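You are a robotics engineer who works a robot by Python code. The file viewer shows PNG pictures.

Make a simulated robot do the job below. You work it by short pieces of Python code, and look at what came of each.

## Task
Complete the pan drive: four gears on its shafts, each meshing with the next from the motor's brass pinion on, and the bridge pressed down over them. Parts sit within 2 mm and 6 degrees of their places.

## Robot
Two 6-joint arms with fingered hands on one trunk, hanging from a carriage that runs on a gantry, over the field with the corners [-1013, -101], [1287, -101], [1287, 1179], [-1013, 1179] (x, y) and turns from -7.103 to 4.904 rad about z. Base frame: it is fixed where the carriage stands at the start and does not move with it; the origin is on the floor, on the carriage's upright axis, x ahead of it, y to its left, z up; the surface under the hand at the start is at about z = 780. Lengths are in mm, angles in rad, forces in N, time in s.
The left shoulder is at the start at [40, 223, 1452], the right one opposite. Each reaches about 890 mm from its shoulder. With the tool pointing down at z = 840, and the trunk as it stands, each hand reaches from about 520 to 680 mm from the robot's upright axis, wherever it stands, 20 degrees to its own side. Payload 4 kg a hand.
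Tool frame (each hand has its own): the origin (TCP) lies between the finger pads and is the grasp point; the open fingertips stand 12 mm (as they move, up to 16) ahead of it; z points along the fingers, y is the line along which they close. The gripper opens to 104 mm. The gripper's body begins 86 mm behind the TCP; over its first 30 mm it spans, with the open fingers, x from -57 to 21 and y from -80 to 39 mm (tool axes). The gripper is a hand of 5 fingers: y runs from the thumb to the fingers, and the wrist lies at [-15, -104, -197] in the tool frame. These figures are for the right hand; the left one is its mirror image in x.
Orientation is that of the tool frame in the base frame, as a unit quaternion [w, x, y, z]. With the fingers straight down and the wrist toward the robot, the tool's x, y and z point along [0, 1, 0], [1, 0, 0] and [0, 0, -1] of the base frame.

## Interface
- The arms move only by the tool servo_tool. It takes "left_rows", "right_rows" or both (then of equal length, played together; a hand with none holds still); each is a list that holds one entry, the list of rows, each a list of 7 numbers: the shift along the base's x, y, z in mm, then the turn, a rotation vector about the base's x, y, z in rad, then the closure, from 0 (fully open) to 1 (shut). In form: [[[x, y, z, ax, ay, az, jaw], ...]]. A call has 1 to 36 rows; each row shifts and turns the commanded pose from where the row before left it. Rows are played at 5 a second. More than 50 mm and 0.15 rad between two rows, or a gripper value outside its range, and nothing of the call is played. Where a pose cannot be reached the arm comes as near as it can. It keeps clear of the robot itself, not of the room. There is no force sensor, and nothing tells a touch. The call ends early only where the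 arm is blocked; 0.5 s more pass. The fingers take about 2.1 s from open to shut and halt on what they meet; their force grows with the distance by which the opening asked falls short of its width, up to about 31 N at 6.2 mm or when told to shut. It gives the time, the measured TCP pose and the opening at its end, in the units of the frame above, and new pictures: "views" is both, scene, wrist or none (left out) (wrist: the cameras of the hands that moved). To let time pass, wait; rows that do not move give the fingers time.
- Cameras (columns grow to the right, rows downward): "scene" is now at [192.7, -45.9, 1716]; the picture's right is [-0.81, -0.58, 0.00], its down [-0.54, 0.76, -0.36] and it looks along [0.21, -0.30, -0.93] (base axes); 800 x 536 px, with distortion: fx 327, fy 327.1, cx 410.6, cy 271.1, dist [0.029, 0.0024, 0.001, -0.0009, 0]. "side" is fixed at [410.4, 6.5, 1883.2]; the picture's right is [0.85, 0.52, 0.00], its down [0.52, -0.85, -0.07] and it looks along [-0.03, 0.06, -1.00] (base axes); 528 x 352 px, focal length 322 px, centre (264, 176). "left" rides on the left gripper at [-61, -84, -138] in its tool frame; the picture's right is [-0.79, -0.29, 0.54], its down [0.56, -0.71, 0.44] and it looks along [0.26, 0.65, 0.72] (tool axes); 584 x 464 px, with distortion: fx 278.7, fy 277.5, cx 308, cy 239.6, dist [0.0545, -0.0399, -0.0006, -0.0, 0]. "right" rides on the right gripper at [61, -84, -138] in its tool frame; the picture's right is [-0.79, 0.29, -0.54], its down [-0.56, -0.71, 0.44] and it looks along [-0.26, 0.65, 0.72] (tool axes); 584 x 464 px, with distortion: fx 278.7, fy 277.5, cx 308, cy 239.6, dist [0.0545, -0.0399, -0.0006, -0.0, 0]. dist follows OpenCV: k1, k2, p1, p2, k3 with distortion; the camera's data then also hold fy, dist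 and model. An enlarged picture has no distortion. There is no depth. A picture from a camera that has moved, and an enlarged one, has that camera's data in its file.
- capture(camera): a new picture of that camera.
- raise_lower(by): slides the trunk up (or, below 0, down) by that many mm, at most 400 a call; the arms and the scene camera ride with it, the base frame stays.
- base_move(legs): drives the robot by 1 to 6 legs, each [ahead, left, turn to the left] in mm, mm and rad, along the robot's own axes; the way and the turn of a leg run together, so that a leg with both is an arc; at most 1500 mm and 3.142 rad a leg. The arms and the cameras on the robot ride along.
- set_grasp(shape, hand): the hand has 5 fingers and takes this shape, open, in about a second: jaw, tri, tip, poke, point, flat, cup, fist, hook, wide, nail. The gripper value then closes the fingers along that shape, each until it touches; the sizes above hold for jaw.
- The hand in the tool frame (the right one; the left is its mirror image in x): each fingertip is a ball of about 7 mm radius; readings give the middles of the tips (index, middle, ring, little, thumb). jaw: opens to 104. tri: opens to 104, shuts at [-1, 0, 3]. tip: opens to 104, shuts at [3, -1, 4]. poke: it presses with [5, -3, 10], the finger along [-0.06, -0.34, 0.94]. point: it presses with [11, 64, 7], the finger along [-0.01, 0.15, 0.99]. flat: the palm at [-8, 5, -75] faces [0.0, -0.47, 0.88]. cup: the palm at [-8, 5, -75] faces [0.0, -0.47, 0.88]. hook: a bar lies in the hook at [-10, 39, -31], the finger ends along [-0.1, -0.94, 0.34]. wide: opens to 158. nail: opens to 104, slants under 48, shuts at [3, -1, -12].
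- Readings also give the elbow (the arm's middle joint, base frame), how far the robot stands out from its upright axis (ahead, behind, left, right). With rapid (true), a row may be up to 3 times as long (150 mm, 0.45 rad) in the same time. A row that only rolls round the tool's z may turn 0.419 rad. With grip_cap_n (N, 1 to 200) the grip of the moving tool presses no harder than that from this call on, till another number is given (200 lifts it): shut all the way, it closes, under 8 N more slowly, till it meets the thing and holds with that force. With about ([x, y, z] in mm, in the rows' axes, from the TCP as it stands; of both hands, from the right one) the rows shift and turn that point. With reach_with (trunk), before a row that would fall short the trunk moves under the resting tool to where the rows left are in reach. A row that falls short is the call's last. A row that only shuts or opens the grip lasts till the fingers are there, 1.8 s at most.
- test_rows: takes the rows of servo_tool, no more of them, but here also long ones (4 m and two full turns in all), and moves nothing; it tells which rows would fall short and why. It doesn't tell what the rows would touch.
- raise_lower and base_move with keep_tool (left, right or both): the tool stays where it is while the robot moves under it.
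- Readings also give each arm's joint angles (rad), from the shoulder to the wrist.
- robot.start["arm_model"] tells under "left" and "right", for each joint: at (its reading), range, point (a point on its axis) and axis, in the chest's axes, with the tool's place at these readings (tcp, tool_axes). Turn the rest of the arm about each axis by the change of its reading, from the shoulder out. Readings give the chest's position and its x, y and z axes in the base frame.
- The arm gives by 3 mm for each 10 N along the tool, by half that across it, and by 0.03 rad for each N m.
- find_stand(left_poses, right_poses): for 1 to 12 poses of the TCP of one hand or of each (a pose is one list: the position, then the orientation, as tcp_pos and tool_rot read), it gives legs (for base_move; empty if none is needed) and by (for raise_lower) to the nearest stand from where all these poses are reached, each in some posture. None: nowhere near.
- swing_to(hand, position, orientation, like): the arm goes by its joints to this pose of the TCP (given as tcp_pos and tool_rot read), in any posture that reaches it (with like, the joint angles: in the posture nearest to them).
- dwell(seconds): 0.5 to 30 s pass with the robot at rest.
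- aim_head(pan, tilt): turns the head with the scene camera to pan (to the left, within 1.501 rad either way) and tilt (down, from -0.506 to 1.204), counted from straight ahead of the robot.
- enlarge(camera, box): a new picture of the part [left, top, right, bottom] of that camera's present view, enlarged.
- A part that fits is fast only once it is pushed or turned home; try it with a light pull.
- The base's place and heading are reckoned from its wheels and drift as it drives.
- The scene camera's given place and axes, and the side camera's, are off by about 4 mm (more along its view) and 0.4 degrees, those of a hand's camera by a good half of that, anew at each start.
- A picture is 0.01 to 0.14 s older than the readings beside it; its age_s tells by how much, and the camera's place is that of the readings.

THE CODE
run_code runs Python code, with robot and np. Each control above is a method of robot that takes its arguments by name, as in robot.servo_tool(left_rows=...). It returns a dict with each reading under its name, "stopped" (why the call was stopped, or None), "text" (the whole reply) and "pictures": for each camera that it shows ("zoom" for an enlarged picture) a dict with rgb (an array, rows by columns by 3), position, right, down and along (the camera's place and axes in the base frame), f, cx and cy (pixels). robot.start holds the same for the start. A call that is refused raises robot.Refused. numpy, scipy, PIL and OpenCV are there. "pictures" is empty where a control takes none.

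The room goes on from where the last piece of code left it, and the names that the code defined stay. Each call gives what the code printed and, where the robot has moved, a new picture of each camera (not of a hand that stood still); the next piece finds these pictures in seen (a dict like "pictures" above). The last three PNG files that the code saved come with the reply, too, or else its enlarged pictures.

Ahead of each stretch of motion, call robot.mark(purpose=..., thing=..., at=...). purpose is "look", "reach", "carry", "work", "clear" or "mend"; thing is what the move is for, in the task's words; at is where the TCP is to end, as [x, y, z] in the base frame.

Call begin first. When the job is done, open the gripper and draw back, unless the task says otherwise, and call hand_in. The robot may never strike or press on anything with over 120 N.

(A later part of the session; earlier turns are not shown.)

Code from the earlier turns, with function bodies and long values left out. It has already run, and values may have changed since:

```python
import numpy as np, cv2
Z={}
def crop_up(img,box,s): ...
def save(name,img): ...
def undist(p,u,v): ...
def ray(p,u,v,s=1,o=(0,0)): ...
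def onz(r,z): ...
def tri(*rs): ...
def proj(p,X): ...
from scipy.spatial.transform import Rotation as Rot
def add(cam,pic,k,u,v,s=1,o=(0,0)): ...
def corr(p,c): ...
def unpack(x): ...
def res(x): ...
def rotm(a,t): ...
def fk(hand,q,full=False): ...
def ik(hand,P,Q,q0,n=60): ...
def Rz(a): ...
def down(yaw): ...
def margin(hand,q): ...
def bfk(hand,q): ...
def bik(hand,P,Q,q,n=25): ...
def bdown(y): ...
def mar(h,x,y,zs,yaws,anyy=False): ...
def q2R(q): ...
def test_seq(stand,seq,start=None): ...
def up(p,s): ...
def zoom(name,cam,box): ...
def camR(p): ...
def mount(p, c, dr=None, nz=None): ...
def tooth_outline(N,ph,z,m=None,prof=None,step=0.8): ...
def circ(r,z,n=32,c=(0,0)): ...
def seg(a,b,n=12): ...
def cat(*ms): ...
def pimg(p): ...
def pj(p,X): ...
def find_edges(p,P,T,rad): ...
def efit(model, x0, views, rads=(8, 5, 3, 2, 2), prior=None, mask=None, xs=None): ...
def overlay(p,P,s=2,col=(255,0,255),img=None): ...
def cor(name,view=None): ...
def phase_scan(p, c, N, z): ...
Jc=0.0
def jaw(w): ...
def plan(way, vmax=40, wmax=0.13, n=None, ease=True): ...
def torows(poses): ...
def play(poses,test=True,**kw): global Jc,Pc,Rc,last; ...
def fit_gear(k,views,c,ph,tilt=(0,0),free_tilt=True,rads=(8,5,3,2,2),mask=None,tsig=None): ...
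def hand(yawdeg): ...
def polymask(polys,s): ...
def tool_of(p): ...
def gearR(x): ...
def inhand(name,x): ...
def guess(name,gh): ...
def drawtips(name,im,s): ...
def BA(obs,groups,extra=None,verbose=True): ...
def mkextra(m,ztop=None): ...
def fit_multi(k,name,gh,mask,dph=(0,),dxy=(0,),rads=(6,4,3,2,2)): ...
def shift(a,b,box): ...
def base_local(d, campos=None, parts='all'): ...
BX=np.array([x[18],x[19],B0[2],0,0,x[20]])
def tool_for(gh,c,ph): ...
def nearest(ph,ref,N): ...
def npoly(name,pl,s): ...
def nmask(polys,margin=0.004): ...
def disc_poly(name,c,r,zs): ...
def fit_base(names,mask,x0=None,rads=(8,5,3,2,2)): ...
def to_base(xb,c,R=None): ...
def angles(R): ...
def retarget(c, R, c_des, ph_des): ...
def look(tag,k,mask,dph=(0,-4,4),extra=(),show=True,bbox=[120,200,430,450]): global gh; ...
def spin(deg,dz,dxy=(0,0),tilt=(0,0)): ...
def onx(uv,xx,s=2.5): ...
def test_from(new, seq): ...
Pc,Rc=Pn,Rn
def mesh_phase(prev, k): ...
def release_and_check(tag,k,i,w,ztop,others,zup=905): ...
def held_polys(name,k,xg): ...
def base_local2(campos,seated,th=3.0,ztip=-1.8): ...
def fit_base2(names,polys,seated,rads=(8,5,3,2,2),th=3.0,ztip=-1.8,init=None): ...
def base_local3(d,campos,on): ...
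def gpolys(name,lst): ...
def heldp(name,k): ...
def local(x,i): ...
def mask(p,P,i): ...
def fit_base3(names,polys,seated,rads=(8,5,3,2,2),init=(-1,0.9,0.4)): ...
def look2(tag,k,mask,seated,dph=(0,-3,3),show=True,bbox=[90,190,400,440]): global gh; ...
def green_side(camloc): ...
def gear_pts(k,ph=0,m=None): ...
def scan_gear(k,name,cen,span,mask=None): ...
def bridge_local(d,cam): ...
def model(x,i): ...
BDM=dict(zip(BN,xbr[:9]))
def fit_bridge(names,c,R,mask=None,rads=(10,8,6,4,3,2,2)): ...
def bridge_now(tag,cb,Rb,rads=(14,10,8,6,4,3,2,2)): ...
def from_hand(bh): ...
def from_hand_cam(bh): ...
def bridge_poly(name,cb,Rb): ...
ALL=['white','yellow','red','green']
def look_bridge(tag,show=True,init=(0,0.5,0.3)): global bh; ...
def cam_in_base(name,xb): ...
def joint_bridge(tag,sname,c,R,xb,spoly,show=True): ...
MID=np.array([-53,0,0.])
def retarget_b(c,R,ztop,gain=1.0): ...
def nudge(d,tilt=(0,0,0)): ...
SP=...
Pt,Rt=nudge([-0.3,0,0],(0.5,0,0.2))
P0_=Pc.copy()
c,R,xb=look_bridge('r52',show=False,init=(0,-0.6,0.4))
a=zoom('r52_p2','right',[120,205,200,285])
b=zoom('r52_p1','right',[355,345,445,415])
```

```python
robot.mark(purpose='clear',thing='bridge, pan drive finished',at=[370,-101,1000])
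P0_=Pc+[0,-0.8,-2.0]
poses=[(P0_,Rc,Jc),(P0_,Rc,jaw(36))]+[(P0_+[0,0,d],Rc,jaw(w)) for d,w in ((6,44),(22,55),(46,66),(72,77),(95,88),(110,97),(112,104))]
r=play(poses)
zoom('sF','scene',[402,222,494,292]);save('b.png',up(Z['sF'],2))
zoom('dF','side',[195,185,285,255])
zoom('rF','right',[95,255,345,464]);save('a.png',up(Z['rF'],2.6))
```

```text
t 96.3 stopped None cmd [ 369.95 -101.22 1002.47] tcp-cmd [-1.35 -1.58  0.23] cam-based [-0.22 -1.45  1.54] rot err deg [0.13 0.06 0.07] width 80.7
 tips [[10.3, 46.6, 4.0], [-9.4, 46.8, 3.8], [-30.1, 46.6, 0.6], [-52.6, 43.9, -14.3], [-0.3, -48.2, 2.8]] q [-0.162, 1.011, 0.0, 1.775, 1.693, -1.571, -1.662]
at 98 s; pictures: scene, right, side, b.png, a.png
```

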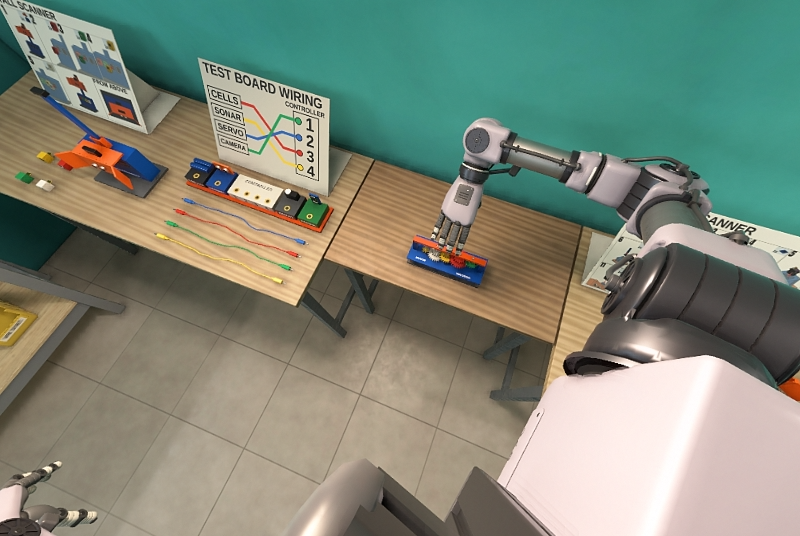

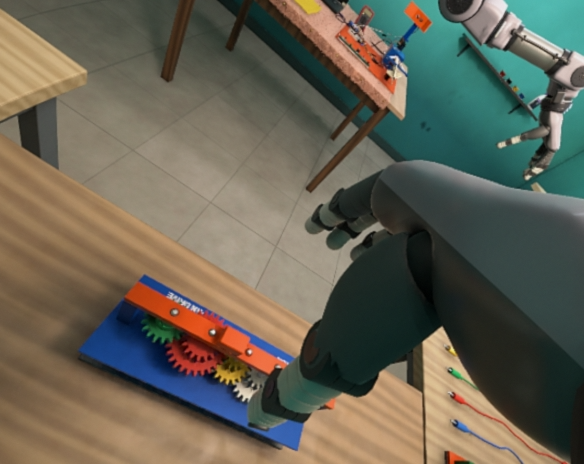

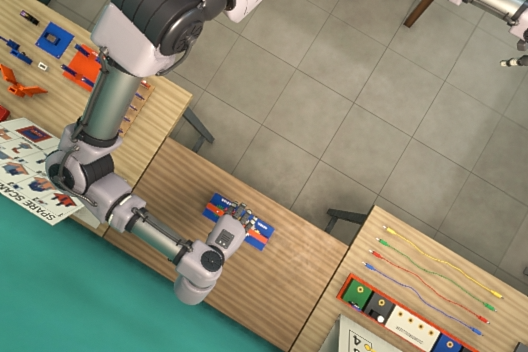

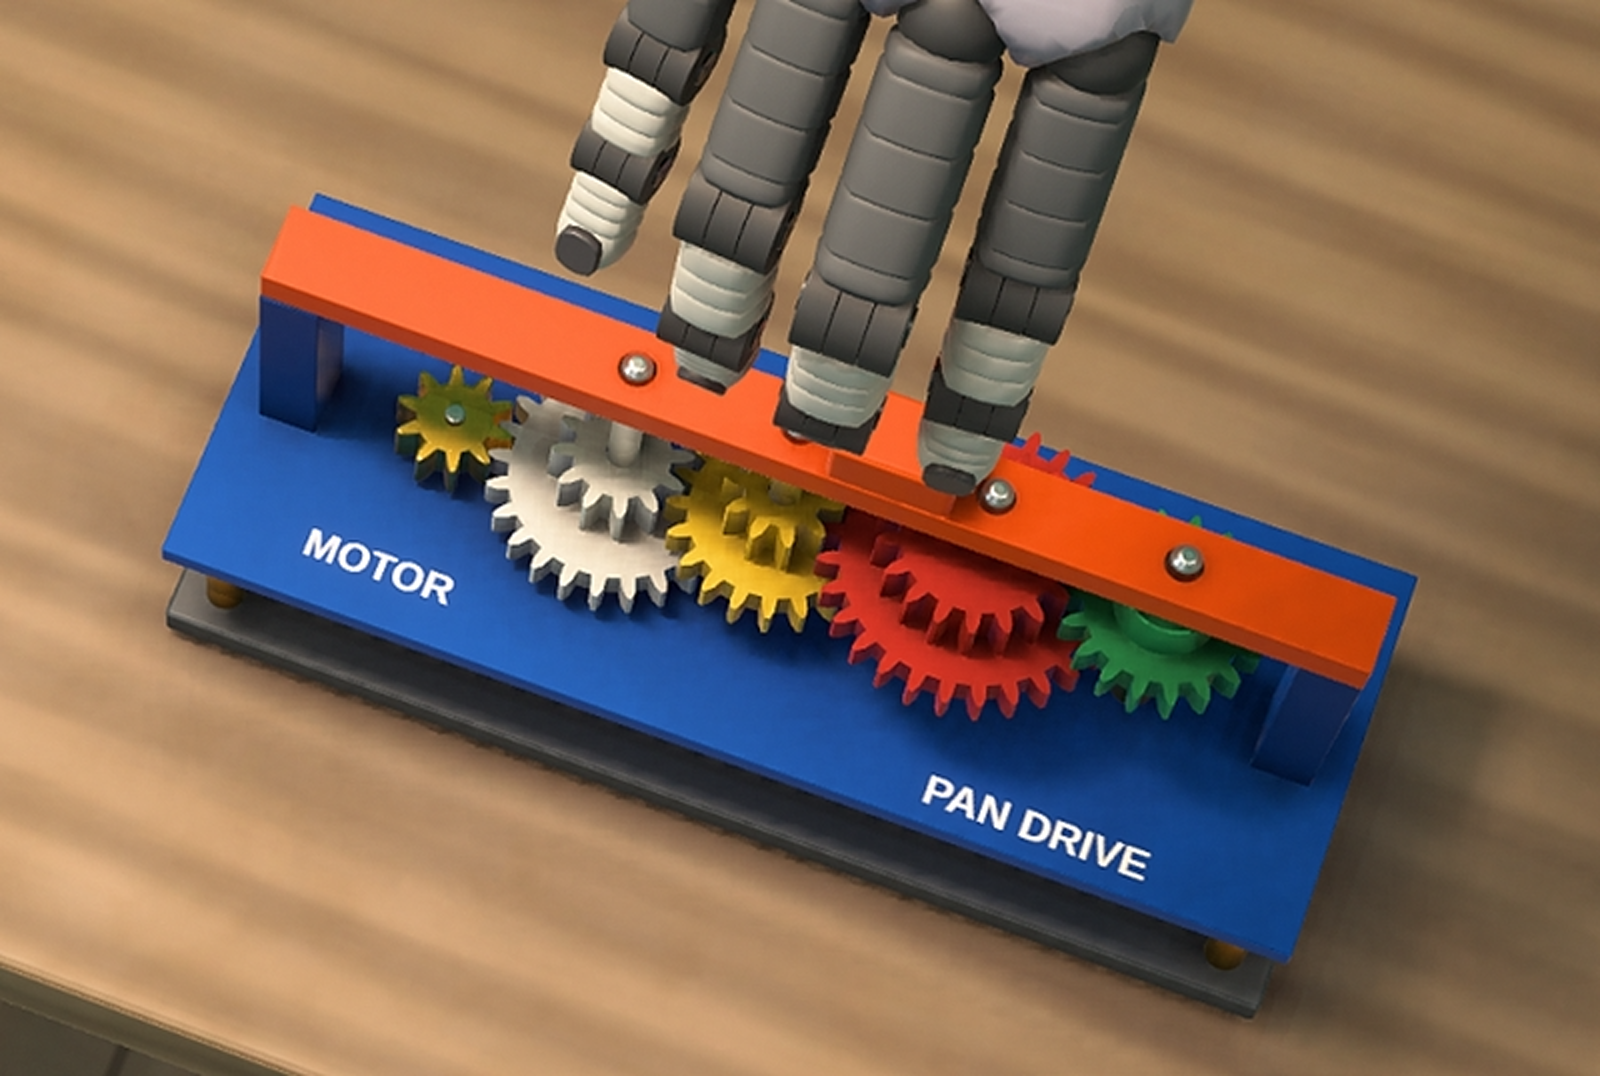

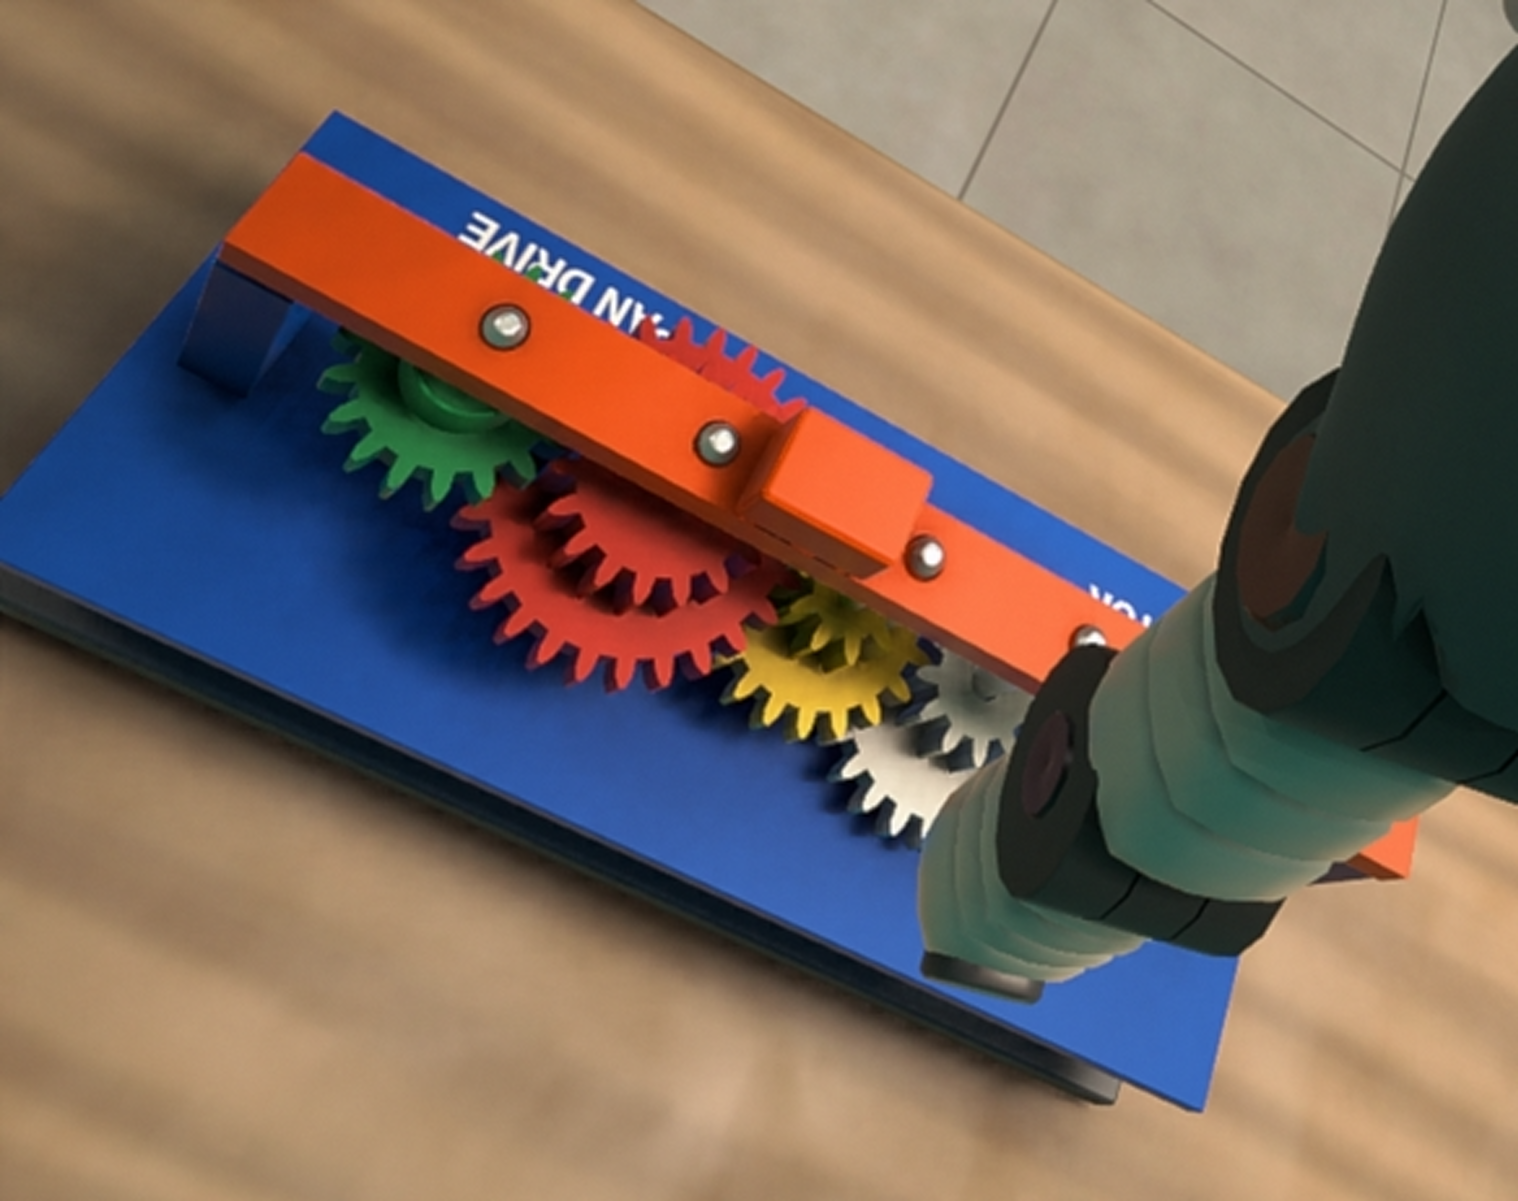

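```python
SPF=npoly('sF',[(620,-100),(1230,-100),(1160,50),(1070,320),(1000,470),(960,500),(915,470),(865,460),(770,425),(770,390),(700,400),(650,335),(660,270),(590,285),(550,250)],2)
HF=npoly('rF',[(1518,40),(1340,370),(1220,520),(1210,585),(1070,645),(1010,760),(940,800),(910,880),(915,980),(1040,1010),(1150,950),(1250,965),(1300,890),(1460,790),(1600,820),(1600,40)],2.6)
c0,R0_=np.array([0,0,-3.]),np.eye(3);VB=[]
for n,pl,ini in(('sF',SPF,(-1,0.2,1.2)),('rF',HF,(0,0,1))):
    x,qq,P=fit_base3([n],[pl]+bridge_poly(n,BX[:3]+ini+c0,R0_),ALL,rads=(8,5,3,2,2),init=np.array(ini))
    print(n,qq,'gearbox',x[:3]-BX[:3],{k:(x[6+4*j:9+4*j].round(2).tolist(),round(float(np.degrees(x[9+4*j])),1)) for j,k in enumerate(ALL)});VB.append((cam_in_base(n,x),nmask([pl],0.001)))
L=[bridge_local(BDM,v['position']-c0) for v,_ in VB]
def model(x,i):
    Rr=Rot.from_rotvec(x[3:]).as_matrix();return (L[i][0]-MID)@Rr.T+x[:3],L[i][1]@Rr.T
x,qq=efit(model,np.r_[c0+MID,0,0,0],[v for v,_ in VB],(4,3,2,2),mask=lambda p,P,i:VB[i][1](p,P,i),xs=[1,1,1,.01,.01,.01])
print('bridge off its place',x[:3]-MID-c0,np.degrees(x[3:]),qq)
```

```text
sF (0.13, 479, 504) gearbox [-1.04  0.06  1.23] {'white': ([0.14, -0.02, 0.13], -20.4), 'yellow': ([0.18, 0.02, -1.01], -4.8), 'red': ([0.21, -0.02, 0.08], -5.7), 'green': ([-0.01, -0.02, 0.08], 10.2)}
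rF (0.16, 463, 494) gearbox [-0.95 -0.55  1.91] {'white': ([0.06, -0.28, 0.15], -20.3), 'yellow': ([-0.06, 0.02, -0.03], -4.2), 'red': ([0.01, -0.27, 0.45], -5.6), 'green': ([-0.02, -0.03, -0.04], 10.0)}
bridge off its place [ 0.08  0.19 -0.01] [-0.12  0.03 -0.38] (0.3, 495, 520)
at 98 s; pictures: none, as the robot has not moved
```

Request:
hand_in()

```text
Handed in.
```

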